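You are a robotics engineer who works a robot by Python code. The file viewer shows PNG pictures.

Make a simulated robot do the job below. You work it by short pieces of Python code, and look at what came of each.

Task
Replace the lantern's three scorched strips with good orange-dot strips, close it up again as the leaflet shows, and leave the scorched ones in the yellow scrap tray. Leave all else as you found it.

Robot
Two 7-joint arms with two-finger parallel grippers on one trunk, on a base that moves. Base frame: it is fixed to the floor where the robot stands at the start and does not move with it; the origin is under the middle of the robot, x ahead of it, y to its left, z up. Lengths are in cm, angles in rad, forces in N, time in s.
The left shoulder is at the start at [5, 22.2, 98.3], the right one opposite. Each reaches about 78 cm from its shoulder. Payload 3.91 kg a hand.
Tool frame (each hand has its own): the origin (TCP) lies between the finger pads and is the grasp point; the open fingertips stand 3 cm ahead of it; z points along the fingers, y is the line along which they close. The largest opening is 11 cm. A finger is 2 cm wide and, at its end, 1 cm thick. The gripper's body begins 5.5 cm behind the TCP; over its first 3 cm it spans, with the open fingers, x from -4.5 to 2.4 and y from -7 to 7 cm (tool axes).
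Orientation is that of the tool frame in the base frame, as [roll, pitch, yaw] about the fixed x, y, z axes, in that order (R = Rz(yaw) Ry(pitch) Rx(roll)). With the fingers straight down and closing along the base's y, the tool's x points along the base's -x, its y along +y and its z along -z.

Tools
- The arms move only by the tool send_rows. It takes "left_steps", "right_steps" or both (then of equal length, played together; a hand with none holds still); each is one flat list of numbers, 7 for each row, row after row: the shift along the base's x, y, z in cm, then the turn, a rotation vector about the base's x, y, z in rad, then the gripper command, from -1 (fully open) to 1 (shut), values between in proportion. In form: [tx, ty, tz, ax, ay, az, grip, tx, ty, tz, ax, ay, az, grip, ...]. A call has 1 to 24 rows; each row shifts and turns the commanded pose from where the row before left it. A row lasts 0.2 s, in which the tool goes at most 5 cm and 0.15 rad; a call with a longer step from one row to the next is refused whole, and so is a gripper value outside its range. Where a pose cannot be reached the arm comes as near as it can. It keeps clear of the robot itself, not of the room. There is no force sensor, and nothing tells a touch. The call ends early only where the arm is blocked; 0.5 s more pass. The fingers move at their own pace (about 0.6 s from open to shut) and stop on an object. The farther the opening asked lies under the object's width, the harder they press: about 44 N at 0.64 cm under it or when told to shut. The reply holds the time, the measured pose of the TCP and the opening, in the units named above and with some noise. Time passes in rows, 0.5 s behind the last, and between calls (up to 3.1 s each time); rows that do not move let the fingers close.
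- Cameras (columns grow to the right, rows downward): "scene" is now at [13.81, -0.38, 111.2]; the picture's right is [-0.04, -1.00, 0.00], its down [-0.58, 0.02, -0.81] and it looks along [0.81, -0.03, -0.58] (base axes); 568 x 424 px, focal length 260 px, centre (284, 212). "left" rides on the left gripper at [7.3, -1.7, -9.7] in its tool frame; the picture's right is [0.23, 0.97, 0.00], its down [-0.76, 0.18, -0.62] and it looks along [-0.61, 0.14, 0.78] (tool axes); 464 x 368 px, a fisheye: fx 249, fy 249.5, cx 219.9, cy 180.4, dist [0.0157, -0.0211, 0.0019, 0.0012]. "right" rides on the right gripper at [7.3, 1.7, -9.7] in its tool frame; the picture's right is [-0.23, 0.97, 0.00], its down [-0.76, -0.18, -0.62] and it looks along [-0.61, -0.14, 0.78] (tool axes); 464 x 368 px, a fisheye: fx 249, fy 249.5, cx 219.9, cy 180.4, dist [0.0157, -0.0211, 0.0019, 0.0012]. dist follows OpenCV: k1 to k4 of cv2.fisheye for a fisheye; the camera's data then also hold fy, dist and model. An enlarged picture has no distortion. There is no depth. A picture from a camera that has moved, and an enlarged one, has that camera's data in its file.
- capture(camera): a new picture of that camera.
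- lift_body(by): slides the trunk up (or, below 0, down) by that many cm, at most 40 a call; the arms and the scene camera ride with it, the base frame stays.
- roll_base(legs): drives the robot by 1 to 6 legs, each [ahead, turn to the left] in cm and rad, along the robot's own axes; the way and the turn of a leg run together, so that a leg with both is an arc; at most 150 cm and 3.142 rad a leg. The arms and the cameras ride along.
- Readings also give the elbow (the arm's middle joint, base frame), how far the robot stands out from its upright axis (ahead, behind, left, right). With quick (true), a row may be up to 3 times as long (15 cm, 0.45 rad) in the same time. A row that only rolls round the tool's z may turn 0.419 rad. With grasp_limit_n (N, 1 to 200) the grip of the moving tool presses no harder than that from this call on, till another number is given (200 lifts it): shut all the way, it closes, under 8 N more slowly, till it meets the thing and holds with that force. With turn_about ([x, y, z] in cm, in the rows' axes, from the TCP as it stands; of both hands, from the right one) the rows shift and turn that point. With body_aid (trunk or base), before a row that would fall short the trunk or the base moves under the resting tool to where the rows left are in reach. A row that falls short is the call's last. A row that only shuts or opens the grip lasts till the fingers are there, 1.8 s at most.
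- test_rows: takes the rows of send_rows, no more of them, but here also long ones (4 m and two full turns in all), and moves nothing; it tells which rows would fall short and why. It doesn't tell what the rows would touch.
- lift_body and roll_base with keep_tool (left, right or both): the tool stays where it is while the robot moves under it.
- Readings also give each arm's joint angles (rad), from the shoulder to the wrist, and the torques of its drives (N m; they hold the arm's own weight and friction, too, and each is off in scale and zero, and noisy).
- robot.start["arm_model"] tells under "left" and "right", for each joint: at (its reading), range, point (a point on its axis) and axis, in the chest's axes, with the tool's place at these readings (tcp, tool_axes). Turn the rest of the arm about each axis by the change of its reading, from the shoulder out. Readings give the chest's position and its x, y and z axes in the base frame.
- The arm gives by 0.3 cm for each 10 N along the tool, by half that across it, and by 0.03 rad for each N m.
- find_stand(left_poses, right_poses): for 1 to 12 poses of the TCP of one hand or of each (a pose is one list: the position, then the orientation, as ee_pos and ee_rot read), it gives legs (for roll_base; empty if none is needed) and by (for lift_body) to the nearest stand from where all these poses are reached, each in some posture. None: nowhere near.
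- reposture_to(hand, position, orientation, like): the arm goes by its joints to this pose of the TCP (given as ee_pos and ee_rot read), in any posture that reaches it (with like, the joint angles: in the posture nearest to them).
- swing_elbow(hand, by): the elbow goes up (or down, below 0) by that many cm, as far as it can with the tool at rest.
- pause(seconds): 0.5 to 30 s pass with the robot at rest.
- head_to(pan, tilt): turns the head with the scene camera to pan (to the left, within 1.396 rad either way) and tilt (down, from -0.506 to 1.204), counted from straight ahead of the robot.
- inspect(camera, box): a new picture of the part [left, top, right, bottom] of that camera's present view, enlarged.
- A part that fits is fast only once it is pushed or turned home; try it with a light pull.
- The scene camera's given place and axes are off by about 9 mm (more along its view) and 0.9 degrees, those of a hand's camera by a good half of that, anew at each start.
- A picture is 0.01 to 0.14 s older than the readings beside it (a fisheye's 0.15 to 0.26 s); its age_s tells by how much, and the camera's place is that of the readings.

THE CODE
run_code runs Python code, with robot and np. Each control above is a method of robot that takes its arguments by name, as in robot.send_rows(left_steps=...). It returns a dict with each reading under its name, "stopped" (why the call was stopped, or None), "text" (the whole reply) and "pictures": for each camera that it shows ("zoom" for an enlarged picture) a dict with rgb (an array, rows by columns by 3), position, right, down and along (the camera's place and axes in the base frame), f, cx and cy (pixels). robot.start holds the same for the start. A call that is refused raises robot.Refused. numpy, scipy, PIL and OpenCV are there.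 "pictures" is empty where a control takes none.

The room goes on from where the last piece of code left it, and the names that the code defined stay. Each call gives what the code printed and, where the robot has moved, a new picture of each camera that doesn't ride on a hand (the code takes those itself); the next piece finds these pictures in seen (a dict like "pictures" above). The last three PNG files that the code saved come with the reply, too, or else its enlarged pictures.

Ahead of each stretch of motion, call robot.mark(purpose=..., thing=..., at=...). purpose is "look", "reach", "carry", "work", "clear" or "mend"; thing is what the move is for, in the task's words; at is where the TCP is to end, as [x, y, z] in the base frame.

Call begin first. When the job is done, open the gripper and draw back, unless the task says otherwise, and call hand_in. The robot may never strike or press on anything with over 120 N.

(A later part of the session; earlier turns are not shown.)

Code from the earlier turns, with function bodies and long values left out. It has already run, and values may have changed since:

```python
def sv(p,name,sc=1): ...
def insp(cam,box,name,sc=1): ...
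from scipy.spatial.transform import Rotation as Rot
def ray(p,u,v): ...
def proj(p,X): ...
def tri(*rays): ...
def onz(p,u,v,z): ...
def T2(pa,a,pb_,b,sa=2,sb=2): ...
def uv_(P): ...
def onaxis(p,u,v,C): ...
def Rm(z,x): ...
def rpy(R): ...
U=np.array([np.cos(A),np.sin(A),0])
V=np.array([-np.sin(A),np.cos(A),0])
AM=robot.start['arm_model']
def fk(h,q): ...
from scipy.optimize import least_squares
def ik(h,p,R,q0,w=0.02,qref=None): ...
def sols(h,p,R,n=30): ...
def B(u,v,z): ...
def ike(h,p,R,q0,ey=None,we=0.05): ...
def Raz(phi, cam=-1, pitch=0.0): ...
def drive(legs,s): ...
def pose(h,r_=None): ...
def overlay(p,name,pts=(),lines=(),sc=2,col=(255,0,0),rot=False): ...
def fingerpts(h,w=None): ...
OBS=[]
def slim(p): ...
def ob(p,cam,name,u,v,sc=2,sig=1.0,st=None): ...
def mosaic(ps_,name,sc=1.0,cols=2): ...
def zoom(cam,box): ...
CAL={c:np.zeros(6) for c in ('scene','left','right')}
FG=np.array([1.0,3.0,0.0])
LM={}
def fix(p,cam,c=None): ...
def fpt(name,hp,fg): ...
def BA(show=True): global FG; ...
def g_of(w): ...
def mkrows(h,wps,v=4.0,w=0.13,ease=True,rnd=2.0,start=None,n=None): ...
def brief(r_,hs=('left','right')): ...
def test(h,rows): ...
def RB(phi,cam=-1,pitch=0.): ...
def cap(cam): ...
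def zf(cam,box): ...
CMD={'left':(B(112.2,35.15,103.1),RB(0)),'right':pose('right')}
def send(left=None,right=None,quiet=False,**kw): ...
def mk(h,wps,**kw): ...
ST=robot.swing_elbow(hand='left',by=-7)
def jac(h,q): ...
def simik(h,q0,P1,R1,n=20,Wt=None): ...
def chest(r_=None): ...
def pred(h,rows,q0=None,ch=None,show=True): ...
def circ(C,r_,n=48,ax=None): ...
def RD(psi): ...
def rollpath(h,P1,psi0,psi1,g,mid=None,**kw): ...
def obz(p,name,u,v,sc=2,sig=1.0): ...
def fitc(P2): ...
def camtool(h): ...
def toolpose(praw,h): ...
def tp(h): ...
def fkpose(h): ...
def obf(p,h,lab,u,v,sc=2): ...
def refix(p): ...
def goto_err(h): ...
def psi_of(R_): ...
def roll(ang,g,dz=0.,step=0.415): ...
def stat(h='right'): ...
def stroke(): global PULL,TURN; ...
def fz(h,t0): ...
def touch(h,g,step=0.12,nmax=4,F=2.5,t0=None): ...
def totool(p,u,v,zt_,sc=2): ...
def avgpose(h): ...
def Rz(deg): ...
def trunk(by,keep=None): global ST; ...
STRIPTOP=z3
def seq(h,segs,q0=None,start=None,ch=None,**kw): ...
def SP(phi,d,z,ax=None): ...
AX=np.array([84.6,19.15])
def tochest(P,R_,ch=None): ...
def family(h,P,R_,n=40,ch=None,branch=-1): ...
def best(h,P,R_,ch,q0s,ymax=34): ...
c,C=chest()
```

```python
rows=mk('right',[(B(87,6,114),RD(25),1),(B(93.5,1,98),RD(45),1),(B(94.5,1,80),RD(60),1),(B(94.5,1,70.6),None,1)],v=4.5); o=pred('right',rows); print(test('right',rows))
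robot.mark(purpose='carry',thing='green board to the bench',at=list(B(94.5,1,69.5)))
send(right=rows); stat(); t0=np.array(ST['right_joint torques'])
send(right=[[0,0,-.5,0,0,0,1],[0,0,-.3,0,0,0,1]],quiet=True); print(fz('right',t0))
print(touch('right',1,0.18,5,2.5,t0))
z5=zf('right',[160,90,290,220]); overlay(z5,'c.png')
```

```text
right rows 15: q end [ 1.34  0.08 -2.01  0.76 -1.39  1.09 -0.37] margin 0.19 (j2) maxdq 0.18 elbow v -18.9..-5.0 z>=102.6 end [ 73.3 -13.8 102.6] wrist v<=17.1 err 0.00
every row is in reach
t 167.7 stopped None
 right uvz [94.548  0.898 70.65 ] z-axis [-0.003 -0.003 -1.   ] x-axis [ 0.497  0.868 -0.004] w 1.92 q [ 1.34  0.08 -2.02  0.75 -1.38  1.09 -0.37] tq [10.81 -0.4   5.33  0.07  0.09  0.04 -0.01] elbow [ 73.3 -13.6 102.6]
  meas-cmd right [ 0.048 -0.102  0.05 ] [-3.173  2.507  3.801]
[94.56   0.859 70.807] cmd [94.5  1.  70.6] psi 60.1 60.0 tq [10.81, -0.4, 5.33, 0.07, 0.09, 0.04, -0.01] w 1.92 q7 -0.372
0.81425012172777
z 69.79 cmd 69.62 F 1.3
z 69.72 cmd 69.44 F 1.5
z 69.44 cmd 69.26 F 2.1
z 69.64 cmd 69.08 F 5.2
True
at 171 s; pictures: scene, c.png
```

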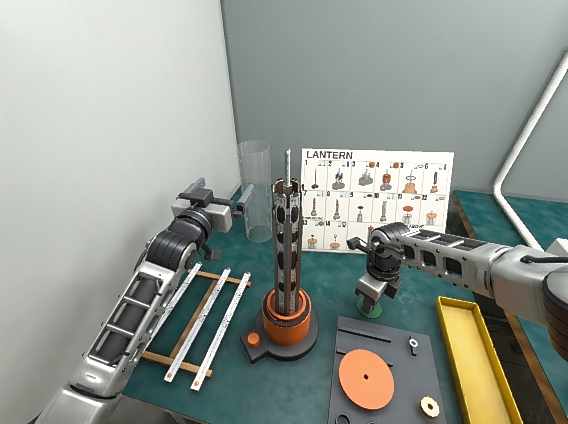

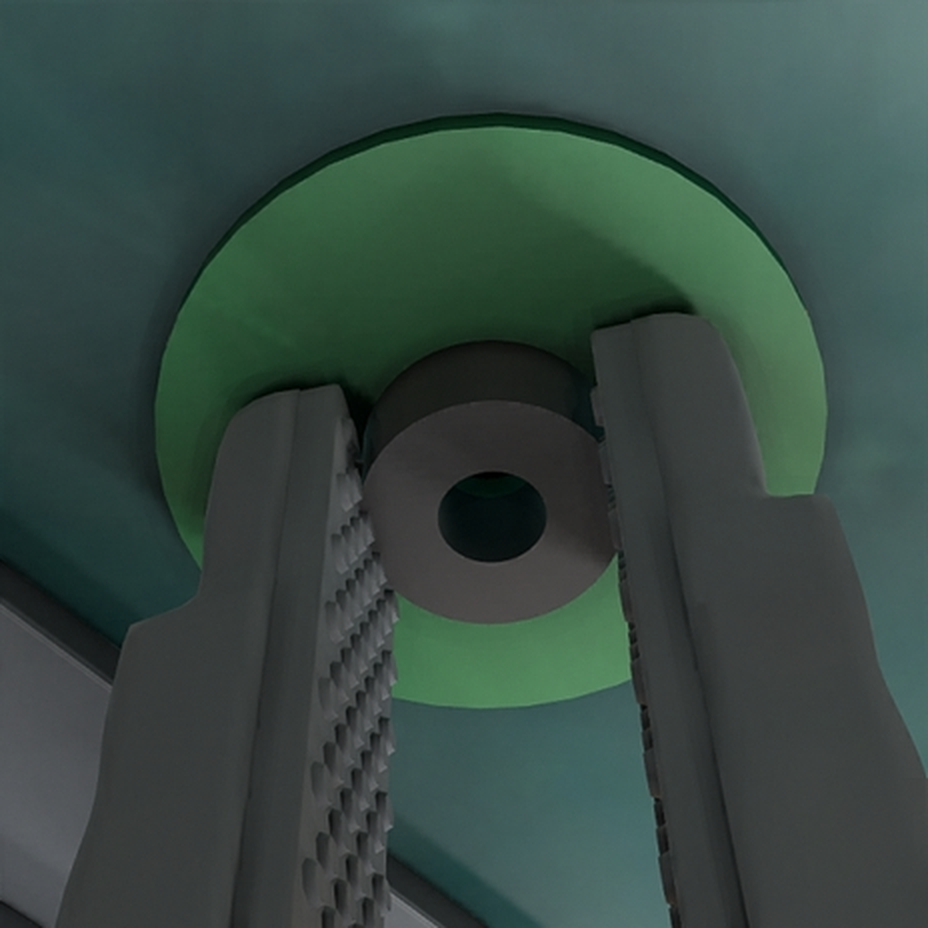

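```python
BPOSE=(CMD['right'][0]+[0,0,0.3],CMD['right'][1].copy())
robot.mark(purpose='clear',thing='green board',at=list(B(90,-5,86)))
send(right=[[0,0,0.25,0,0,0,1],[0,0,0,0,0,0,g_of(3.6)],[0,0,0,0,0,0,g_of(3.6)]],quiet=True)
BDOWN=zf('right',[160,90,290,220])
send(right=mk('right',[(BPOSE[0]+[0,0,5],None,g_of(3.2)),(B(90,-5,86),None,g_of(2.6))],v=4.5))
def bodypts(h,q,ch=None):
    c,C=ch or chest(); P_,R_,pts,_=fk(h,q); s=1 if h=='left' else -1
    L=[((0,0,3),1.5),((0,6,-7),3.5),((0,-6,-7),3.5),((-3,0,-7),3),((7.3,-1.7*s,-9.7),3),((0,0,-13),5),((0,0,-19),6)]
    out=[(c+C@(P_+R_@np.array(a)),r_) for a,r_ in L]
    out+=[(c+C@(pts[3]*(1-t)+pts[5]*t),6) for t in (0,.33,.66)]
    return out
def clear(h,qs,ch=None,ax=None):
    ax=AX if ax is None else ax; dl=99;dz=99;dw=99
    for q in qs:
        for X,r_ in bodypts(h,q,ch):
            x=uv_(X); d=np.hypot(np.hypot(*(x[:2]-ax)),max(0,x[2]-109.5))-r_-2.8; dl=min(dl,d); dz=min(dz,x[2]-r_); dw=min(dw,55.3-x[1]-r_)
    return 'lantern %.1f lowest %.1f wall %.1f'%(dl,dz,dw)
q0=np.array(ST['right_joint angles']); Pt=SP(45,15,102.5); p,Rr=tochest(Pt,RB(45,-1))
for ey in (-22,-30,-36):
    q1_,e,el=ike('right',p,Rr,np.array([0.7,0.3,-1.1,2.4,0,-0.9,0.8]),ey=ey,we=0.5); print(q1_,e,el,clear('right',[q0+(q1_-q0)*t for t in np.linspace(0,1,20)]))
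```

```text
t 173.1 stopped None
 right uvz [90.098 -5.123 86.09 ] z-axis [ 0.004 -0.005 -1.   ] x-axis [ 0.498  0.867 -0.002] w 2.54 q [ 1.76  0.48 -2.02  1.45 -1.35  1.24 -0.15] tq [ 9.18 -0.99  8.14 -0.95  0.16  0.09 -0.19] elbow [ 71.6 -25.2 114.1]
  meas-cmd right [ 0.098 -0.123  0.09 ] [-4.523 -3.85   2.808]
[-0.036  0.022 -0.453  2.493  0.45  -0.905 -0.277] 2.9 [  5.712 -22.    -29.817] lantern -2.5 lowest 74.0 wall 24.1
[ 0.129  0.303 -0.605  2.493  0.268 -0.786  0.141] 2.9 [ 10.327 -30.002 -28.296] lantern -1.6 lowest 75.5 wall 26.8
[ 0.339  0.529 -0.805  2.493  0.037 -0.738  0.579] 2.9 [ 15.085 -36.006 -24.451] lantern 0.8 lowest 79.4 wall 29.5
at 173 s; pictures: scene, 347_zoom.png
```

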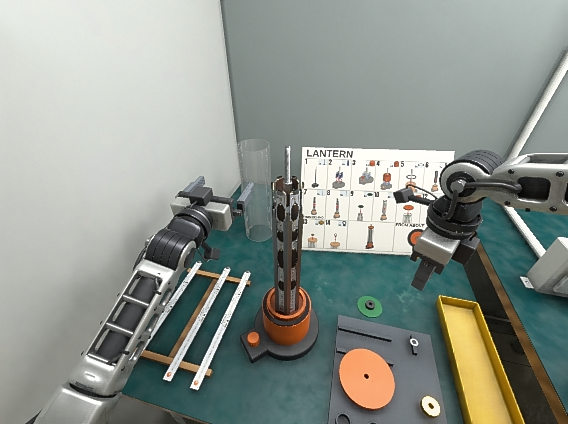

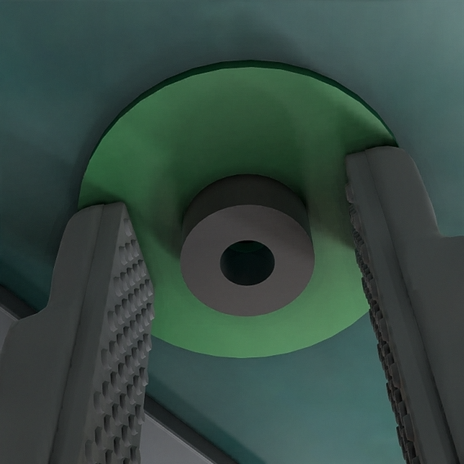

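```python
for Pt,phi in [(B(86,-3,102),25),(B(84,0,102),35),(B(85,-6,102),20),(B(82,2,102),30)]:
    p,Rr=tochest(Pt,RB(phi,-1))
    for ey in (-28,-36,-42):
        q1_,e,el=ike('right',p,Rr,np.array([0.7,0.3,-1.1,2.3,0,-0.9,0.8]),ey=ey,we=0.5); print(uv_(Pt),phi,np.round(q1_,2),e,np.round(el),clear('right',[q0+(q1_-q0)*t for t in np.linspace(0,1,20)]))
```

```text
[ 86.  -3. 102.] 25 [ 0.13  0.21 -0.18  2.38  0.36 -0.87 -0.  ] 0.0 [ 11. -28. -29.] lantern -2.6 lowest 75.2 wall 27.0
[ 86.  -3. 102.] 25 [ 0.22  0.5  -0.35  2.38  0.19 -0.78  0.41] 0.0 [ 13. -36. -25.] lantern -2.2 lowest 78.5 wall 30.3
[ 86.  -3. 102.] 25 [ 0.38  0.76 -0.57  2.38 -0.01 -0.76  0.84] 0.0 [ 15. -42. -20.] lantern -2.1 lowest 80.7 wall 33.9
[ 84.   0. 102.] 35 [ 0.13  0.21 -0.19  2.39  0.57 -0.89 -0.14] 0.0 [ 11. -28. -29.] lantern -2.7 lowest 75.1 wall 27.0
[ 84.   0. 102.] 35 [ 0.21  0.5  -0.35  2.39  0.42 -0.73  0.25] 0.0 [ 12. -36. -25.] lantern -1.7 lowest 78.4 wall 30.3
[ 84.   0. 102.] 35 [ 0.37  0.76 -0.58  2.39  0.17 -0.64  0.7 ] 0.0 [ 15. -42. -20.] lantern -0.9 lowest 80.7 wall 33.8
[ 85.  -6. 102.] 20 [ 0.07  0.2  -0.11  2.44  0.32 -0.89  0.01] 0.0 [  9. -28. -29.] lantern -2.7 lowest 74.9 wall 27.0
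[ 85.  -6. 102.] 20 [ 0.13  0.5  -0.25  2.44  0.15 -0.81  0.41] 0.0 [ 10. -36. -26.] lantern -1.2 lowest 77.9 wall 30.3
[ 85.  -6. 102.] 20 [ 0.24  0.75 -0.43  2.44 -0.03 -0.8   0.8 ] 0.0 [ 12. -42. -21.] lantern -1.3 lowest 80.6 wall 33.6
[ 82.   2. 102.] 30 [ 0.1   0.22 -0.36  2.47  0.22 -0.89  0.1 ] 0.0 [ 10. -28. -29.] lantern -2.6 lowest 75.0 wall 26.3
[ 82.   2. 102.] 30 [ 0.25  0.52 -0.55  2.47  0.04 -0.84  0.54] 0.0 [ 13. -36. -25.] lantern -0.6 lowest 78.7 wall 29.8
[ 82.   2. 102.] 30 [ 0.52  0.78 -0.84  2.47 -0.16 -0.86  1.  ] 0.0 [ 17. -42. -19.] lantern -0.5 lowest 80.4 wall 33.4
at 173 s; pictures: none, as the robot has not moved
```

```python
for Pt,phi in [(B(86,-12,104),20),(B(85,-16,104),15),(B(82,-10,104),35),(B(80,-8,104),45),(B(83,-14,104),30)]:
    p,Rr=tochest(Pt,RB(phi,-1))
    for ey in (-30,-38,-45):
        q1_,e,el=ike('right',p,Rr,np.array([0.7,0.3,-1.1,2.3,0,-0.9,0.8]),ey=ey,we=0.5); print(uv_(Pt),phi,np.round(q1_,2),e,np.round(el),clear('right',[q0+(q1_-q0)*t for t in np.linspace(0,1,20)]))
```

```text
[ 86. -12. 104.] 20 [ 0.13  0.26  0.13  2.4   0.63 -0.96 -0.12] 0.0 [ 11. -30. -28.] lantern -2.1 lowest 75.6 wall 28.4
[ 86. -12. 104.] 20 [ 0.1   0.56  0.01  2.4   0.52 -0.79  0.22] 0.0 [ 10. -38. -25.] lantern -1.2 lowest 78.9 wall 31.7
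[ 86. -12. 104.] 20 [ 0.13  0.88 -0.15  2.4   0.28 -0.66  0.68] 0.0 [  9. -45. -19.] lantern -1.1 lowest 80.9 wall 35.9
[ 85. -16. 104.] 15 [ 0.08  0.25  0.26  2.43  0.66 -0.98 -0.15] 0.0 [  9. -30. -28.] lantern -2.2 lowest 75.4 wall 28.5
[ 85. -16. 104.] 15 [ 0.01  0.55  0.16  2.43  0.55 -0.8   0.18] 0.0 [  7. -38. -25.] lantern -0.7 lowest 78.6 wall 31.9
[ 85. -16. 104.] 15 [-0.04  0.87  0.06  2.43  0.32 -0.66  0.63] 0.0 [  6. -45. -19.] lantern -1.0 lowest 80.9 wall 35.9
[ 82. -10. 104.] 35 [ 0.07  0.25  0.27  2.44  1.05 -1.07 -0.36] 0.0 [  9. -30. -29.] lantern -2.2 lowest 75.3 wall 28.5
[ 82. -10. 104.] 35 [ 0.    0.55  0.17  2.44  1.04 -0.8  -0.16] 0.0 [  7. -38. -25.] lantern 0.5 lowest 78.6 wall 31.8
[ 82. -10. 104.] 35 [-0.05  0.87  0.06  2.44  0.91 -0.52  0.14] 0.0 [  6. -45. -19.] lantern 0.6 lowest 80.9 wall 35.7
[ 80.  -8. 104.] 45 [ 0.08  0.25  0.29  2.43  1.25 -1.15 -0.45] 0.0 [  9. -30. -28.] lantern -2.5 lowest 75.3 wall 28.5
[ 80.  -8. 104.] 45 [-0.    0.55  0.19  2.43  1.3  -0.85 -0.34] 0.0 [  7. -38. -25.] lantern 0.0 lowest 78.6 wall 31.8
[ 80.  -8. 104.] 45 [-0.06  0.87  0.09  2.43  1.31 -0.53 -0.21] 0.0 [  6. -45. -19.] lantern 0.6 lowest 81.1 wall 35.6
[ 83. -14. 104.] 30 [ 0.08  0.24  0.37  2.4   1.07 -1.1  -0.39] 0.0 [  9. -30. -28.] lantern -2.7 lowest 75.4 wall 28.7
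[ 83. -14. 104.] 30 [-0.02  0.54  0.27  2.4   1.08 -0.81 -0.2 ] 0.0 [  6. -38. -25.] lantern -0.4 lowest 78.6 wall 31.9
[ 83. -14. 104.] 30 [-0.12  0.86  0.2   2.4   0.97 -0.52  0.08] 0.0 [  5. -45. -19.] lantern 0.1 lowest 81.0 wall 35.8
at 173 s; pictures: none, as the robot has not moved
```

```python
def RH(az,pitch,rollv=0,cam=-1):
    return RB(az,cam,np.radians(pitch))@Rot.from_rotvec([0,0,np.radians(rollv)]).as_matrix()
def byw(W,R_): return (W+19*R_[:,2],R_,None)
R0=CMD['right'][1]
# present roll relative to the 'camera down' attitude pitched straight down at az 47
print(np.degrees(Rot.from_matrix(RH(47,89.99).T@R0).as_rotvec()))
for azm in (44,50,56,62):
    w_=[byw(B(85,-11,105),RH(47,55,120)),byw(B(80,-15,105),RH(azm,12,75)),byw(B(76,-14,103.5),RH(azm-12,-3,45)),byw(B(69,-7,102.5),RH(35,0,15)),(SP(45,9,102.5),RB(45,-1),None)]
    rows=mk('right',w_,w=0.145); o=pred('right',rows); print(azm,clear('right',o['qs'])); print(np.round(o['qs'][::3,4:].T,2))
```

```text
[  0.015   0.002 167.   ]
right rows 26: q end [ 1.31  0.65 -1.65  2.4  -3.46  0.98 -1.57] margin -0.60 (j5) maxdq 0.18 elbow v -37.8..-25.7 z>=102.9 end [ 68.6 -29.4 103.3] wrist v<=-0.7 err 0.00
44 lantern 1.6 lowest 81.9 wall 38.9
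[[-1.38 -1.55 -1.62 -1.98 -2.46 -2.93 -3.43 -3.45 -3.46]
 [ 1.2   0.97  0.73  0.52  0.34  0.31  0.47  0.75  0.96]
 [-0.18 -0.42 -0.78 -0.79 -0.75 -0.75 -0.77 -1.2  -1.53]]
right rows 27: q end [ 1.18  0.65 -1.52  2.4  -3.42  0.94 -1.7 ] margin -0.56 (j5) maxdq 0.18 elbow v -37.6..-25.7 z>=100.3 end [ 67.6 -29.4 100.3] wrist v<=-0.7 err 0.00
50 lantern 1.6 lowest 81.8 wall 38.9
[[-1.38 -1.55 -1.62 -1.89 -2.27 -2.62 -3.15 -3.36 -3.42]
 [ 1.2   0.98  0.75  0.52  0.31  0.16  0.33  0.6   0.87]
 [-0.18 -0.41 -0.75 -0.85 -0.87 -0.95 -0.96 -1.22 -1.56]]
right rows 27: q end [ 0.99  0.63 -1.34  2.4  -3.36  0.9  -1.89] margin -0.50 (j5) maxdq 0.29 elbow v -37.7..-25.7 z>=96.3 end [ 65.9 -28.9  96.3] wrist v<=-0.7 err 0.00
56 lantern 1.6 lowest 81.9 wall 38.9
[[-1.38 -1.55 -1.62 -1.86 -2.12 -2.32 -2.87 -3.19 -3.35]
 [ 1.2   0.98  0.74  0.5   0.25  0.04  0.24  0.54  0.83]
 [-0.18 -0.42 -0.77 -0.9  -1.03 -1.21 -1.27 -1.46 -1.76]]
right rows 28: q end [ 2.05  0.34 -2.33  2.4  -0.4  -1.25 -3.94] margin -0.94 (j7) maxdq 0.59 elbow v -37.2..-21.6 z>=112.1 end [ 70.5 -21.6 121.8] wrist v<=-0.7 err 0.00
62 lantern 1.6 lowest 81.8 wall 38.9
[[-1.38 -1.55 -1.62 -1.8  -1.9  -1.9  -1.17 -0.79 -0.49 -0.4 ]
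 [ 1.2   0.98  0.74  0.51  0.23 -0.28 -0.32 -0.68 -1.11 -1.25]
 [-0.18 -0.41 -0.76 -0.95 -1.21 -1.39 -2.58 -3.26 -3.75 -3.94]]
at 173 s; pictures: none, as the robot has not moved
```

```python
res=[]
for azm in (58,64,70):
  for pm in (12,0):
    w_=[(B(89,-8,89),RH(47,80,-150),None),byw(B(85,-12,105),RH(50,50,-110)),byw(B(80,-16,105),RH(azm,pm,-70)),byw(B(76,-15,103.5),RH(azm-18,-8,-40)),byw(B(69,-8,102.5),RH(33,0,-12)),(SP(45,9,102.5),RB(45,-1),None)]
    rows=mk('right',w_,w=0.145); o=pred('right',rows); print(azm,pm,clear('right',o['qs'][:-3])); print(np.round(o['qs'][::3,4:].T,2)); res.append((rows,o))
```

```text
right rows 31: q end [ 1.22  0.65 -1.56  2.4  -0.29 -0.95  1.49] margin 0.11 (j4) maxdq 0.16 elbow v -38.6..-25.7 z>=101.3 end [ 68.  -29.4 101.3] wrist v<=-0.7 err 0.00
58 12 lantern 8.0 lowest 81.9 wall 46.1
[[-1.35 -1.35 -1.36 -1.39 -1.43 -1.18 -0.96 -0.83 -0.52 -0.31 -0.29]
 [ 1.23  1.15  1.03  0.77  0.51  0.32  0.09 -0.21 -0.57 -0.87 -0.95]
 [-0.09  0.31  0.68  0.99  1.28  1.25  1.25  1.37  1.37  1.44  1.49]]
right rows 31: q end [ 0.96  0.62 -1.31  2.4  -0.21 -0.9   1.22] margin 0.11 (j4) maxdq 0.16 elbow v -38.1..-25.7 z>=95.7 end [ 65.6 -28.8  95.7] wrist v<=-0.7 err 0.00
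58 0 lantern 8.1 lowest 81.9 wall 46.2
[[-1.35 -1.35 -1.36 -1.4  -1.4  -1.07 -0.76 -0.6  -0.36 -0.21 -0.21]
 [ 1.23  1.15  1.02  0.75  0.49  0.32  0.15 -0.13 -0.5  -0.82 -0.9 ]
 [-0.09  0.32  0.68  1.01  1.24  1.08  0.9   1.02  1.11  1.19  1.22]]
right rows 31: q end [ 0.97  0.62 -1.33  2.4  -0.21 -0.9   1.24] margin 0.11 (j4) maxdq 0.16 elbow v -38.2..-25.7 z>=96.0 end [ 65.7 -28.8  96. ] wrist v<=-0.7 err 0.00
64 12 lantern 8.0 lowest 81.9 wall 46.1
[[-1.35 -1.35 -1.36 -1.39 -1.4  -1.07 -0.76 -0.6  -0.38 -0.22 -0.21]
 [ 1.23  1.15  1.03  0.76  0.52  0.38  0.2  -0.05 -0.46 -0.82 -0.9 ]
 [-0.09  0.31  0.68  0.99  1.25  1.12  1.02  1.08  1.15  1.21  1.24]]
right rows 31: q end [ 0.83  0.59 -1.19  2.4  -0.16 -0.88  1.08] margin 0.11 (j4) maxdq 0.16 elbow v -37.7..-25.7 z>=93.0 end [ 64.1 -27.9  93. ] wrist v<=-0.7 err 0.00
64 0 lantern 8.2 lowest 81.9 wall 46.2
[[-1.35 -1.35 -1.36 -1.4  -1.36 -0.97 -0.6  -0.43 -0.26 -0.15 -0.16]
 [ 1.23  1.15  1.02  0.75  0.5   0.37  0.25 -0.02 -0.42 -0.8  -0.88]
 [-0.09  0.32  0.69  1.01  1.21  0.98  0.74  0.85  0.97  1.06  1.08]]
right rows 31: q end [ 0.83  0.58 -1.19  2.4  -0.15 -0.88  1.07] margin 0.11 (j4) maxdq 0.17 elbow v -38.1..-25.7 z>=92.9 end [ 64.1 -27.9  92.9] wrist v<=-0.7 err 0.00
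70 12 lantern 8.1 lowest 81.9 wall 46.1
[[-1.35 -1.35 -1.36 -1.4  -1.36 -0.96 -0.61 -0.4  -0.26 -0.15 -0.15]
 [ 1.23  1.15  1.02  0.76  0.53  0.43  0.29  0.04 -0.4  -0.8  -0.88]
 [-0.09  0.32  0.68  1.    1.21  1.01  0.86  0.89  0.98  1.05  1.07]]
right rows 31: q end [ 0.74  0.55 -1.11  2.4  -0.12 -0.87  0.97] margin 0.11 (j4) maxdq 0.17 elbow v -37.6..-25.7 z>=91.1 end [ 63.  -27.1  91.1] wrist v<=-0.7 err 0.00
70 0 lantern 8.2 lowest 81.9 wall 46.3
[[-1.35 -1.35 -1.36 -1.4  -1.32 -0.88 -0.48 -0.29 -0.17 -0.11 -0.12]
 [ 1.22  1.15  1.01  0.74  0.51  0.43  0.34  0.06 -0.37 -0.79 -0.87]
 [-0.09  0.33  0.69  1.02  1.16  0.88  0.63  0.74  0.86  0.95  0.97]]
at 173 s; pictures: none, as the robot has not moved
```

```python
def hexfit(p,uvs,z):
    Q_=np.array([uv_(onz(p,a[0]/2,a[1]/2,z))[:2] for a in uvs]); c_=Q_.mean(0); d=Q_-c_
    ph=np.degrees(np.arctan2(-d[:,1],-d[:,0])); return c_,np.linalg.norm(d,axis=1),ph
print(hexfit(refix(STRIPTOP),[(480,324),(671,316),(755,232),(654,153),(473,156),(385,240)],104.15))
rows=res[2][0].copy(); rows[:,6]=g_of(2.3); print(test('right',rows))
robot.mark(purpose='reach',thing='scorched strip 1',at=list(SP(45,4.7,102.5)))
send(right=rows[:16]); 
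send(right=rows[16:])
z5=zf('right',[150,80,310,240]); overlay(z5,'c.png',rot=True)
z2=zf('scene',[255,165,350,236]); overlay(z2,'b.png')
```

```text
(array([84.356, 18.984]), array([2.176, 2.093, 2.158, 2.174, 2.181, 2.146]), array([ -13.895,   46.159,  105.105,  165.365, -134.13 ,  -73.147]))
every row is in reach
t 176.8 stopped None
 right uvz [89.93 -0.63 97.3 ] z-axis [ 0.406  0.801 -0.439] x-axis [ 0.852 -0.506 -0.136] w 2.26 q [ 1.58  0.98 -1.73  1.87 -1.06  0.38  1.11] tq [ 7.08 -0.75  9.93  0.73  0.27 -0.72 -0.1 ] elbow [ 62.9 -36.8 109.6]
  meas-cmd right [ 0.124 -0.153 -0.01 ] [ 1.221 -0.9    1.075]
t 180.1 stopped None
 right uvz [ 78.297  12.637 102.57 ] z-axis [ 0.707  0.707 -0.   ] x-axis [ 0.001 -0.001 -1.   ] w 2.26 q [ 0.91  0.61 -1.29  2.4  -0.21 -0.89  1.19] tq [ 5.78 -0.39  7.62  3.47 -0.56  0.42 -0.02] elbow [ 65.1 -28.4  94.9]
  meas-cmd right [ 0.061 -0.149  0.07 ] [-1.488 -1.007 -0.398]
at 180 s; pictures: scene, c.png, b.png
```

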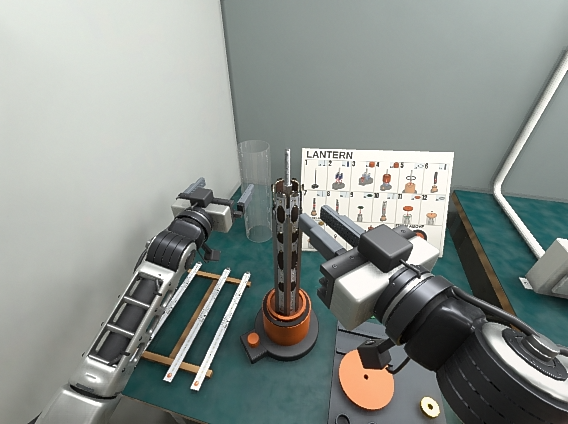

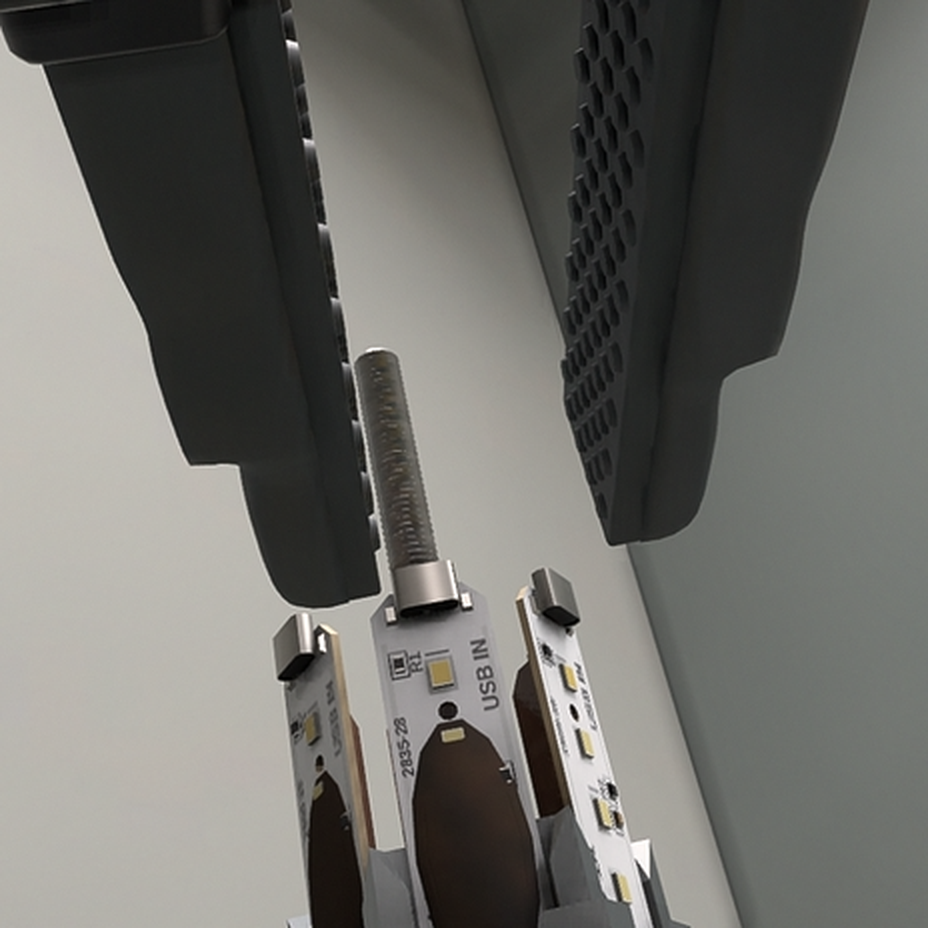

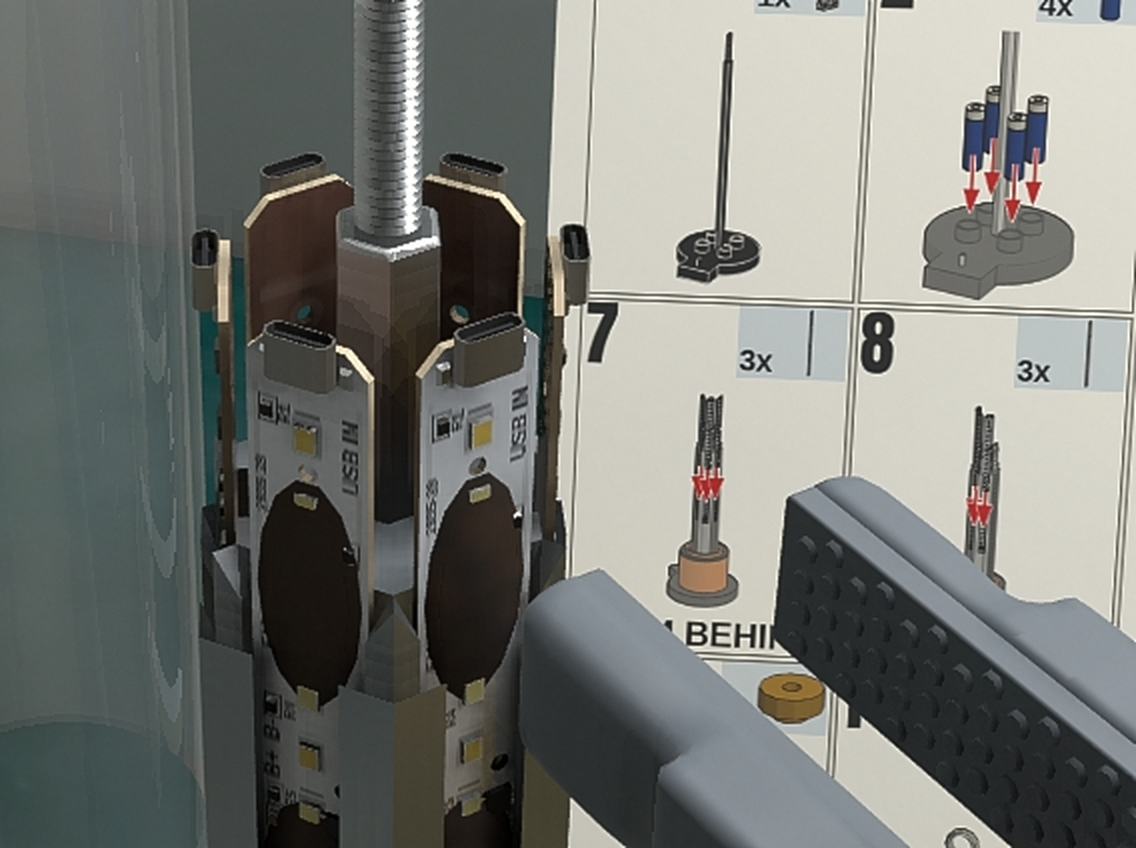

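```python
def obr(p,name,u,v,**k): obz(p,name,928-u,928-v,**k)
obr(z5,'s3led',442,672);obr(z5,'s3hole',448,710);obr(z5,'s2led',314,727);obr(z5,'s2hole',319,763)
obz(z2,'s3led',481,432);obz(z2,'s3hole',478,466);obz(z2,'s2led',305,438);obz(z2,'s2hole',307,474)
obf(z2,'right','--',787,497);obf(z2,'right','+-',775,637);obf(z2,'right','-+',600,570)
obf(z5,'right','++',928-380,928-594);obf(z5,'right','+-',928-610,928-545)
from scipy.sparse import lil_matrix
PERT={}
def pkey(p): return tuple(np.round(np.r_[p['position'],p['along']],2))
def BA(show=True,sp=0.06,sr=0.0012):
    global FG
    names=sorted({o[2] for o in OBS if o[5] is None}); names=[n for n in names if sum(o[2]==n for o in OBS)>1]
    use=[o for o in OBS if o[5] is not None or o[2] in names]; N=len(use)
    X0=[LM[n] if n in LM else tri(*[ray(o[0],o[3],o[4]) for o in OBS if o[2]==n])[0] for n in names]
    keys=sorted({pkey(o[0]) for o in use}); cams=['scene','left','right']
    ci=np.array([cams.index(o[1]) for o in use]); ki=np.array([keys.index(pkey(o[0])) for o in use])
    own=np.array([o[5] is not None and o[1]!='scene' and o[2][0]==o[1][0].upper() for o in use])
    li=np.array([names.index(o[2]) if o[5] is None else -1 for o in use]); isf=li<0
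    Rw=np.array([Rot.from_matrix(np.stack([o[0]['right'],o[0]['down'],o[0]['along']],1)).as_matrix() for o in use]); Pw=np.array([o[0]['position'] for o in use])
    dc=[]
    for o in use:
        q=dict(o[0]); q['right'],q['down'],q['along']=np.eye(3); dc.append(ray(q,o[3],o[4])[1])
    dc=np.array(dc); f=np.array([o[0]['f'] for o in use]); sig=np.array([o[6] for o in use])
    hP=np.array([o[5][0] if o[5] else np.zeros(3) for o in use]); hR=np.array([o[5][1] if o[5] else np.eye(3) for o in use]); hw=np.array([o[5][2] if o[5] else 0 for o in use])
    sx=np.array([1 if o[2][2:3]=='+' else -1 for o in use]); sy=np.array([1 if o[2][3:4]=='+' else -1 for o in use])
    nk=len(keys); x0=np.r_[CAL['scene'],CAL['left'],CAL['right'],FG,np.zeros(6*nk),np.ravel(X0)]
    def res(x,raw=False):
        Cc=x[:18].reshape(3,6)[ci]; fg=x[18:21]; Pe=x[21:21+6*nk].reshape(-1,6); L=x[21+6*nk:].reshape(-1,3)
        Cc=Cc+Pe[ki]*(~own)[:,None]
        X=np.where(isf[:,None],hP+np.einsum('nij,nj->ni',hR,np.stack([sx*fg[0],sy*(hw/2+fg[2]),fg[1]+0*hw],1)),L[li])
        Xc=np.einsum('nji,nj->ni',Rw,X-Pw)-Cc[:,:3]; Xc=Rot.from_rotvec(Cc[:,3:]).inv().apply(Xc); D=np.linalg.norm(Xc,axis=1)
        e=Xc/D[:,None]-dc
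        if raw: return np.linalg.norm(e,axis=1)*D
        s_=np.sqrt((0.8/f)**2+(np.where(isf,np.where(own,0.04,0.07),0.02)/D)**2)*sig
        pri=np.r_[x[:3]/.7,x[3:6]/.012,x[6:9]/.4,x[9:12]/.007,x[12:15]/.4,x[15:18]/.007,(fg-[1,3,0])/.1,(Pe/np.r_[[sp]*3,[sr]*3]).ravel()]
        return np.r_[(e/s_[:,None]).ravel(),pri]
    s=least_squares(res,x0,loss='soft_l1',f_scale=1.5,x_scale='jac',max_nfev=60); x=s.x
    CAL['scene'],CAL['left'],CAL['right'],FG=x[:6],x[6:12],x[12:18],x[18:21]
    PERT.clear(); PERT.update(zip(keys,x[21:21+6*nk].reshape(-1,6))); LM.update(zip(names,x[21+6*nk:].reshape(-1,3)))
    for c_ in CAL: print(c_,CAL[c_][:3],CAL[c_][3:]*1000)
    e=res(x,True); print('FG',FG,'rms',np.sqrt((e**2).mean()),'pert rms',np.sqrt((np.array(list(PERT.values()))**2).mean(0))*[1,1,1,1000,1000,1000])
    if show: print([(o[1][0],o[2],round(float(a),2)) for o,a in zip(use,e) if a>0.12])
import time; t_=time.time(); BA(); print(time.time()-t_)
for n in ('s3led','s3hole','s2led','s2hole','rod4'): print(n,uv_(LM[n]))
```

```text
scene [-0.104 -0.858  1.049] [4.371 3.627 7.073]
left [ 0.463  0.224 -0.662] [2.849 1.467 1.721]
right [-0.497 -0.256  0.263] [ 4.632 -2.764 -2.379]
FG [0.969 2.9   0.088] rms 0.08158868826323405 pert rms [0.108 0.037 0.014 0.421 0.732 0.248]
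[('l', 'ring', 0.25), ('l', 'lfTR', 0.24), ('l', 'lfTR', 0.18), ('r', 'knob', 0.15), ('r', 'dot1', 0.13), ('r', 'dot2', 0.46), ('r', 'dot3', 0.38), ('r', 'bFL', 0.16), ('r', 'plFL', 0.26)]
1.557615041732788
s3led [ 83.08   17.694 102.633]
s3hole [ 83.1    17.731 102.128]
s2led [ 82.458  19.618 102.658]
s2hole [ 82.455  19.605 102.151]
rod4 [ 84.587  19.118 109.486]
at 180 s; pictures: none, as the robot has not moved
```

```python
def fixp(p):
    c_=CAL[p['cam']]+PERT.get(pkey(p['raw']),0); return fix(p['raw']|{'rgb':p['rgb']},p['cam'],c_)|{'raw':p['raw'],'cam':p['cam']}
def nrm(phi): a=np.radians(phi); return -U*np.cos(a)-V*np.sin(a)
def servo(h,P,R_,g,pre=(),v=1.5,gain=1.0,quiet=True,**kw):
    """go so that the measured pose ends at P,R (removes the present tracking offset)"""
    m=tp(h); b=pose(h); eP=(0.7*m[0]+0.3*b[0]-CMD[h][0])*gain; eR=Rot.from_matrix([m[1]@CMD[h][1].T,b[1]@CMD[h][1].T]).mean().as_rotvec()*gain
    Ri=Rot.from_rotvec(-eR).as_matrix()
    rows=mk(h,[(a-eP,Ri@R_,g) for a in pre]+[(P-eP,Ri@R_,g)],v=v); send(**{h:rows},quiet=quiet,**kw)
    m=tp(h); print('servo err (tool axes)',R_.T@(m[0]-P),R_.T@(pose(h)[0]-P),'rot',R_.T@Rot.from_matrix(m[1]@R_.T).as_rotvec()*1000)
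PH3=45.9; F3=B(83.07,17.74,102.4)
robot.mark(purpose='reach',thing='scorched strip 1',at=list(F3+nrm(PH3)*2.73))
servo('right',F3+nrm(PH3)*3.4,RB(PH3,-1),g_of(2.3))
z5=zf('right',[190,110,270,190]); P_,R_=toolpose(z5['raw'],'right')
overlay(z5,'c.png',rot=True,pts=[P_+R_@np.array([-0.128*0+(P_[2]-102.128),0,3.4])])
z2=zf('scene',[255,165,350,236]); overlay(z2,'b.png')
```

```text
servo err (tool axes) [0.028 0.039 0.02 ] [ 0.25  -0.099  0.03 ] rot [3.187 1.178 1.091]
at 181 s; pictures: scene, c.png, b.png
```

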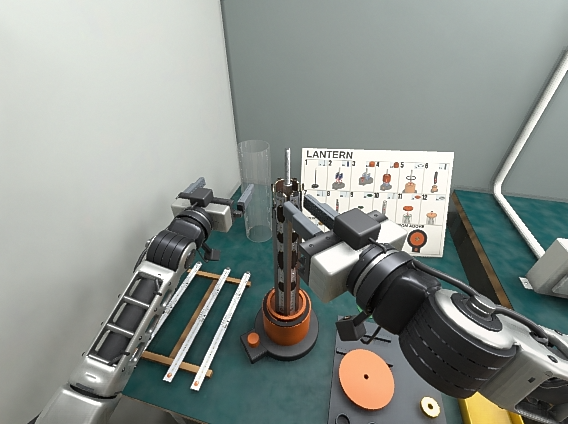

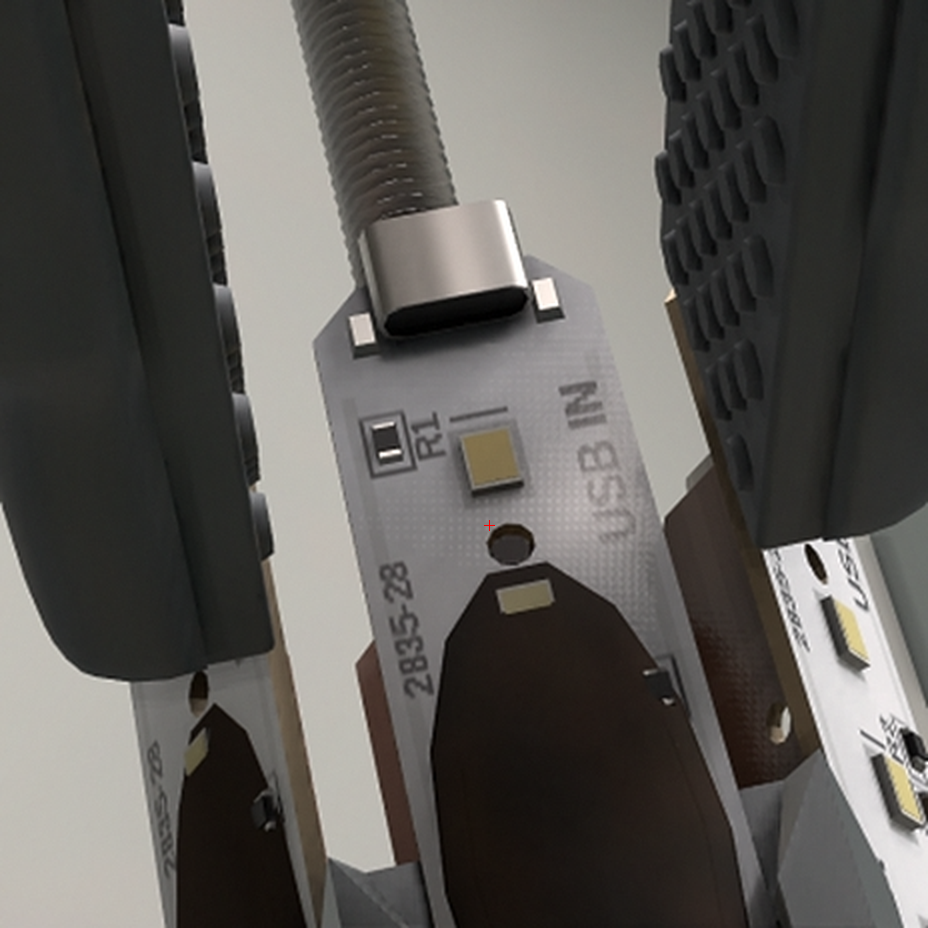

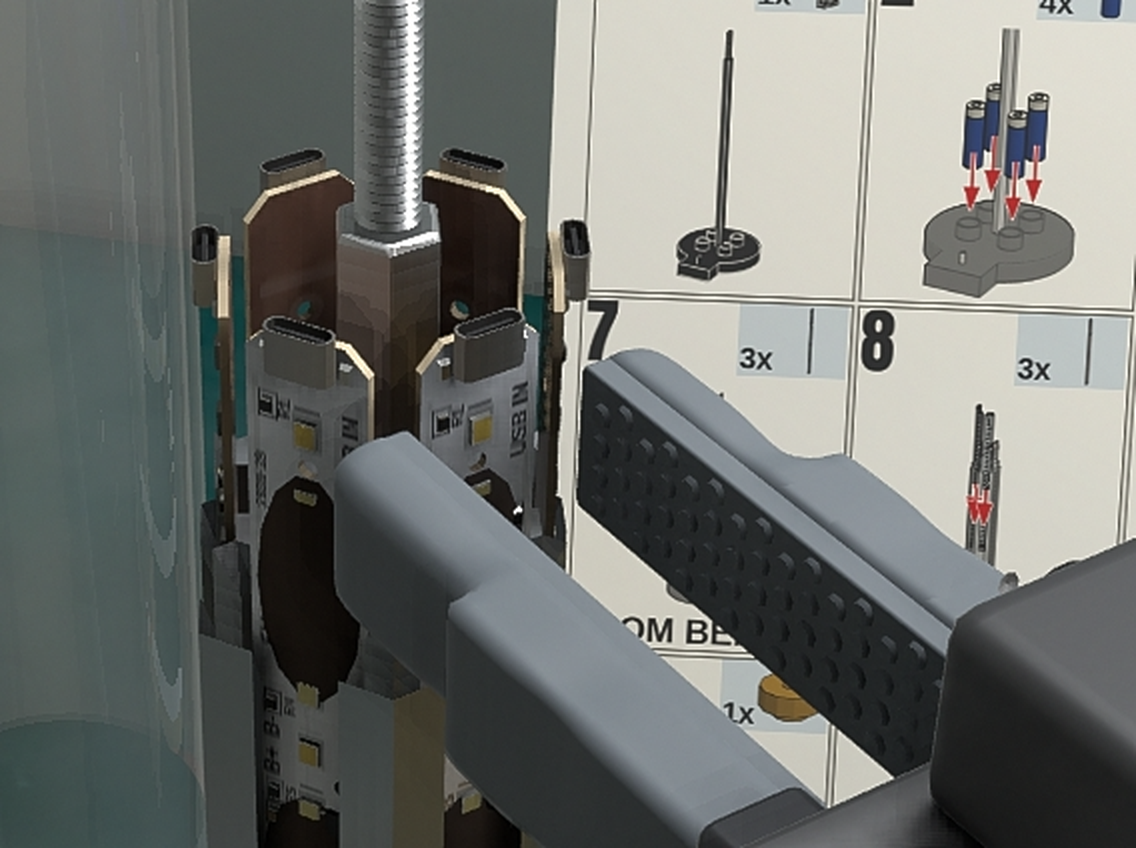

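```python
obr(z5,'s3led',490,457);obr(z5,'s3hole',511,544);obr(z5,'s2hole',198,691)
obz(z2,'s3led',482,428);obz(z2,'s2led',305,434)
obf(z2,'right','--',584,367);obf(z2,'right','+-',577,506);obf(z2,'right','-+',408,432)
obf(z5,'right','++',928-273,928-648);obf(z5,'right','+-',928-763,928-548)
BA(False)
z5=refix(z5); z2=refix(z2); P_,R_=toolpose(z5['raw'],'right')
X,e=tri(ray(z5,(928-490)/2,(928-457)/2),ray(z2,482/2,428/2)); print('LED in tool',R_.T@(X-P_),e, 'BA',R_.T@(LM['s3led']-P_),R_.T@(LM['s3hole']-P_))
for zt_ in (3.4,3.6): 
    a,b=totool(z5,928-315,928-345,zt_),totool(z5,928-594,928-283,zt_); print(a,b,np.linalg.norm(a-b),totool(z5,928-511,928-544,zt_))
print(totool(z5,928-273,928-648,FG[1]),totool(z5,928-763,928-548,FG[1]))
for k,a in (('--',(584,367)),('+-',(577,506)),('-+',(408,432))): print(k,proj(z2,fpt('R:'+k,(P_,R_,ST['right_grip_width']),FG))*2,a)
```

```text
scene [-0.11  -0.877  1.046] [4.241 3.665 6.994]
left [ 0.463  0.23  -0.675] [2.685 1.463 1.672]
right [-0.495 -0.248  0.248] [ 4.708 -2.835 -2.397]
FG [0.969 2.887 0.089] rms 0.07866292358617552 pert rms [0.12  0.028 0.013 0.391 0.703 0.238]
LED in tool [-0.177 -0.123  3.379] [0.04, 0.04] BA [-0.213 -0.127  3.403] [ 0.298 -0.12   3.454]
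[-1.075  0.701  3.4  ] [-1.134 -0.879  3.4  ] 1.5815495153384478 [ 0.372 -0.083  3.4  ]
[-1.209  0.693  3.6  ] [-1.269 -0.912  3.6  ] 1.6063560210384868 [ 0.261 -0.103  3.6  ]
[0.958 1.217 2.887] [ 0.961 -1.248  2.887]
-- [583.83  364.246] (584, 367)
+- [576.803 501.801] (577, 506)
-+ [404.008 428.229] (408, 432)
at 181 s; pictures: none, as the robot has not moved
```

```python
def tmove(h,d,g,n=2,**k):
    w_=CMD[h][1]@np.array(d,float)/n; send(**{h:[[*w_,0,0,0,g]]*n},quiet=True,**k)
def wrench(h,t0):
    J=jac(h,np.array(ST[h+'_joint angles']))[:3]/100; c,C=chest(); sg=np.array([.4,.5,.4,.3,.12,.08,.06])
    F=np.linalg.lstsq(J.T/sg[:,None],-(np.array(ST[h+'_joint torques'])-t0)/sg,rcond=None)[0]
    return CMD[h][1].T@(C@F)   # force on the tool, tool axes
t0=np.array(ST['right_joint torques'])
tmove('right',[0,-0.1,0.72],g_of(2.3)); print(wrench('right',t0),R_.T@(tp('right')[0]-P_))
z2=zf('scene',[255,165,350,236]); overlay(z2,'a.png')
send(right=[[0,0,0,0,0,0,1]],grasp_limit_n=15,quiet=True); print(wrench('right',t0),ST['right_grip_width'])
z5=zf('right',[190,110,270,190]); overlay(z5,'c.png',rot=True); PULLREF=z5
G3=(CMD['right'][0].copy(),CMD['right'][1].copy()); G3M=tp('right')
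robot.mark(purpose='work',thing='pull scorched strip 1 out',at=list(G3[0]+[0,0,25]))
send(right=[[0,0,.25,0,0,0,1],[0,0,.25,0,0,0,1]],quiet=True); print(wrench('right',t0),tp('right')[0]-G3M[0])
z2=zf('scene',[255,165,350,236]); overlay(z2,'b.png')
```

```text
[-0.025  0.164  2.123] [ 0.052 -0.177  0.652]
[0.176 0.78  1.887] 1.57
[0.511 0.615 1.711] [0.08  0.087 0.513]
at 184 s; pictures: scene, a.png, c.png, b.png
```

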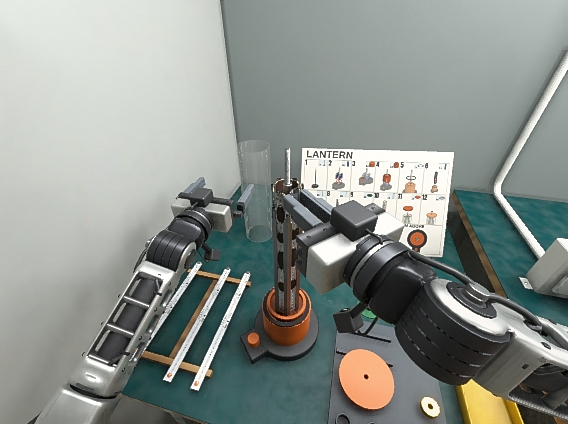

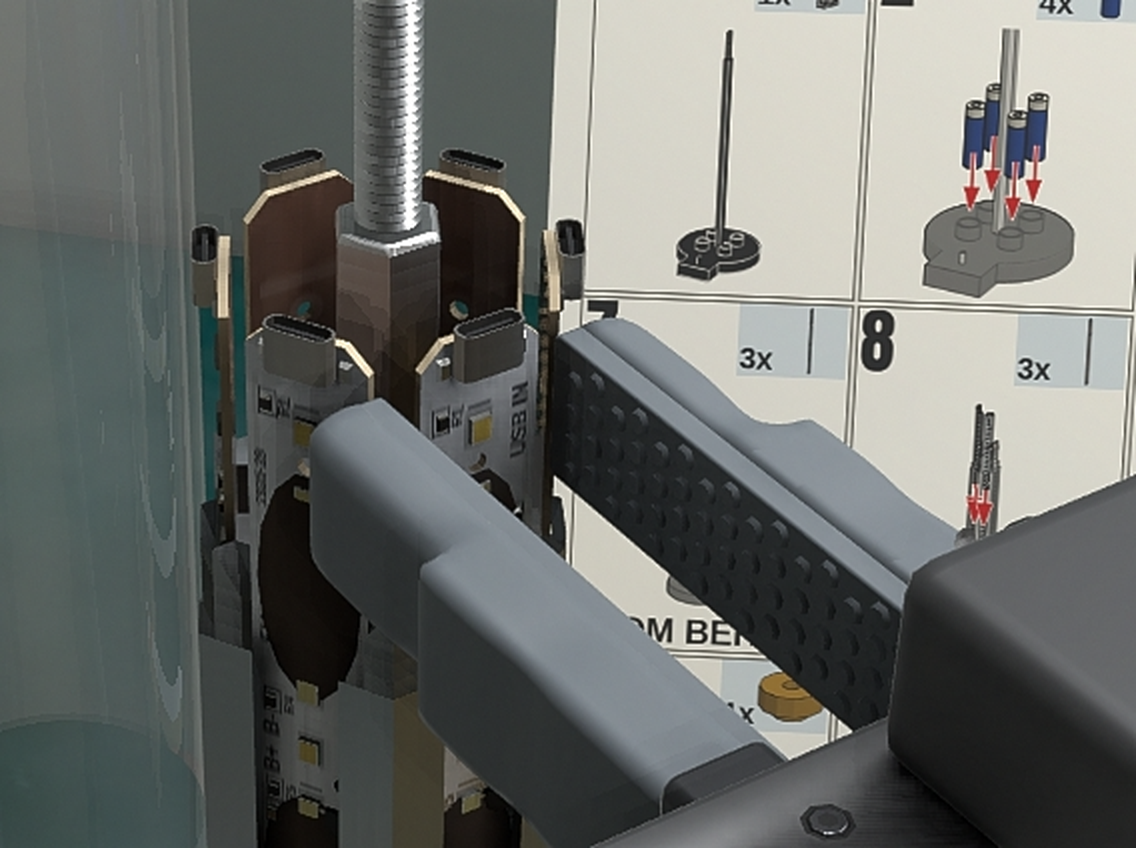

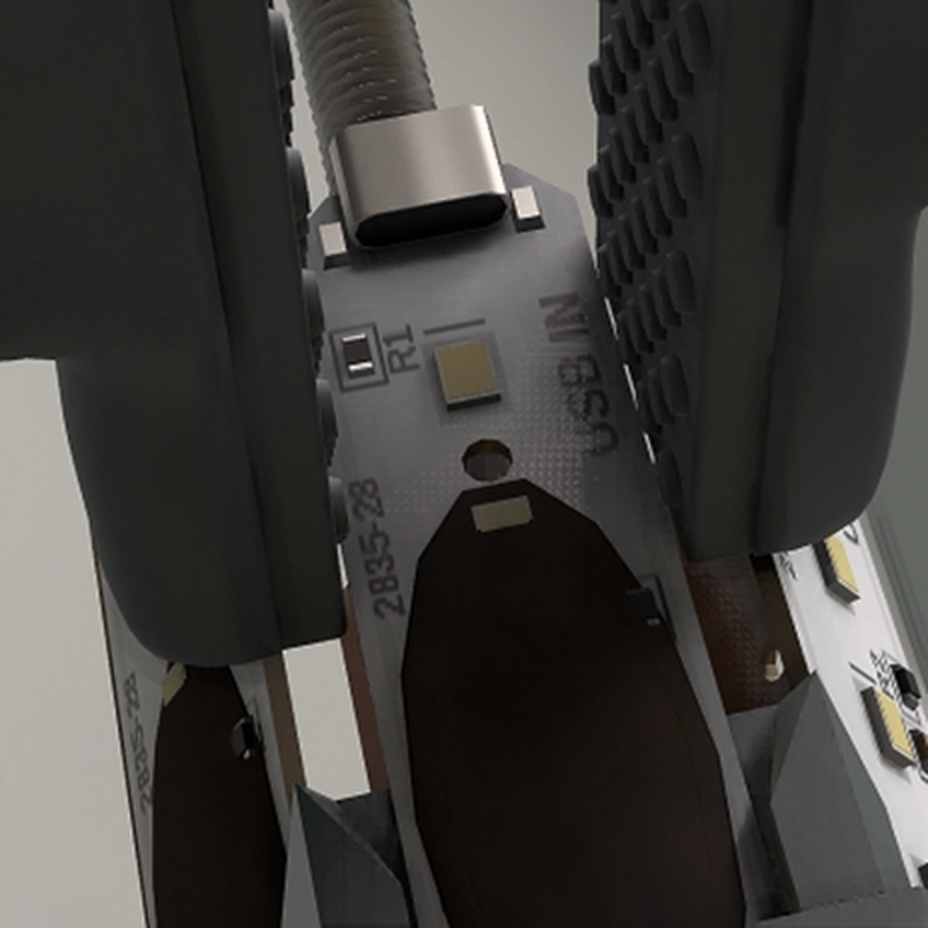

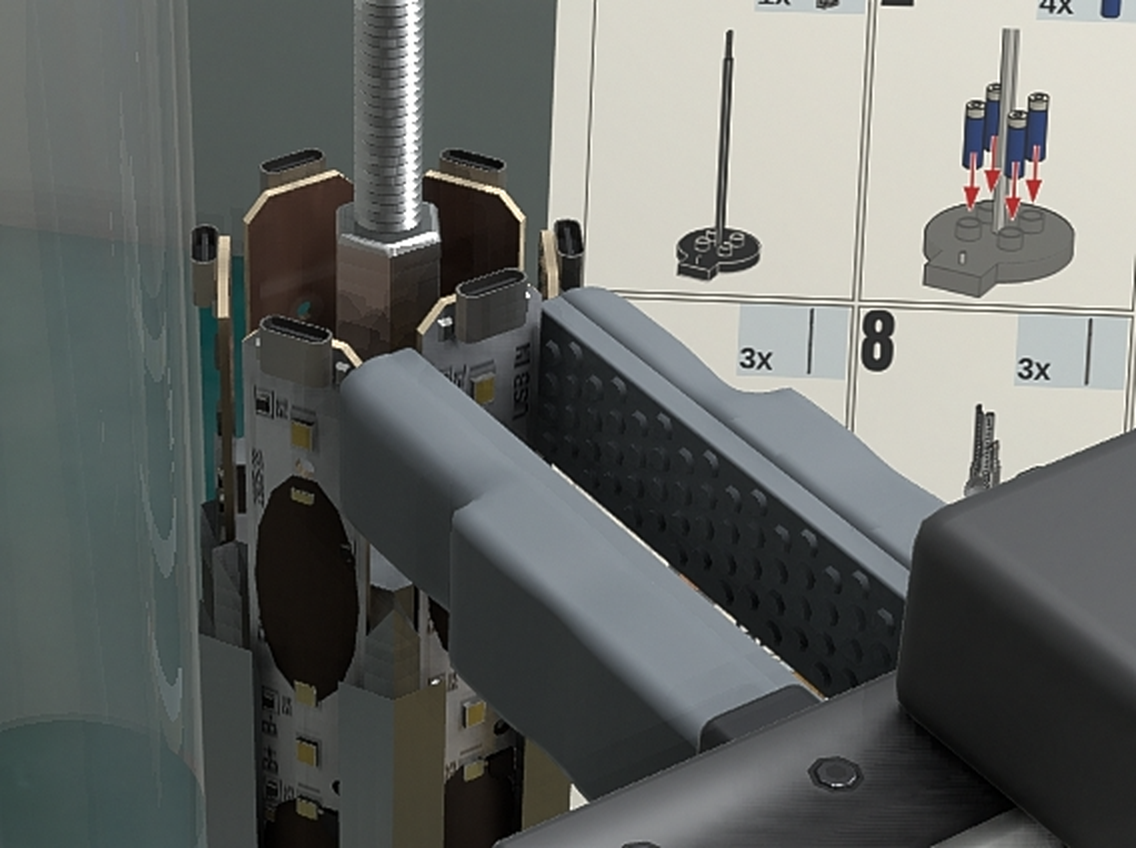

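```python
rows=mk('right',[(G3[0]+[0,0,12],None,1)],v=2.2); pred('right',rows)
send(right=rows,quiet=True); m=tp('right'); print(G3M[1].T@(m[0]-G3M[0]),G3M[1].T@Rot.from_matrix(m[1]@G3M[1].T).as_rotvec()*1000)
z2=zf('scene',[255,165,350,236]); overlay(z2,'a.png')
rows=mk('right',[(G3[0]+[0,0,22],None,1)],v=2.2); pred('right',rows)
send(right=rows,quiet=True); m=tp('right'); print(G3M[1].T@(m[0]-G3M[0]),G3M[1].T@Rot.from_matrix(m[1]@G3M[1].T).as_rotvec()*1000)
z2=zf('scene',[255,175,350,246]); overlay(z2,'b.png')
z5=zf('right',[190,110,270,190]); overlay(z5,'c.png',rot=True)
```

```text
right rows 7: q end [ 1.31  0.46 -1.16  2.27  0.25 -1.02  1.13] margin 0.23 (j4) maxdq 0.07 elbow v -25.7..-24.6 z>=96.1 end [ 71.3 -24.6 103.7] wrist v<=2.1 err 0.00
[-12.187  -0.005   0.058] [-0.636  1.12   1.392]
right rows 6: q end [ 1.58  0.41 -1.04  2.15  0.58 -1.07  1.07] margin 0.25 (j4) maxdq 0.07 elbow v -24.4..-23.3 z>=104.8 end [ 72.5 -23.3 111.5] wrist v<=2.2 err 0.00
[-22.079  -0.075   0.105] [-0.307  3.042  0.698]
at 187 s; pictures: scene, a.png, b.png, c.png
```

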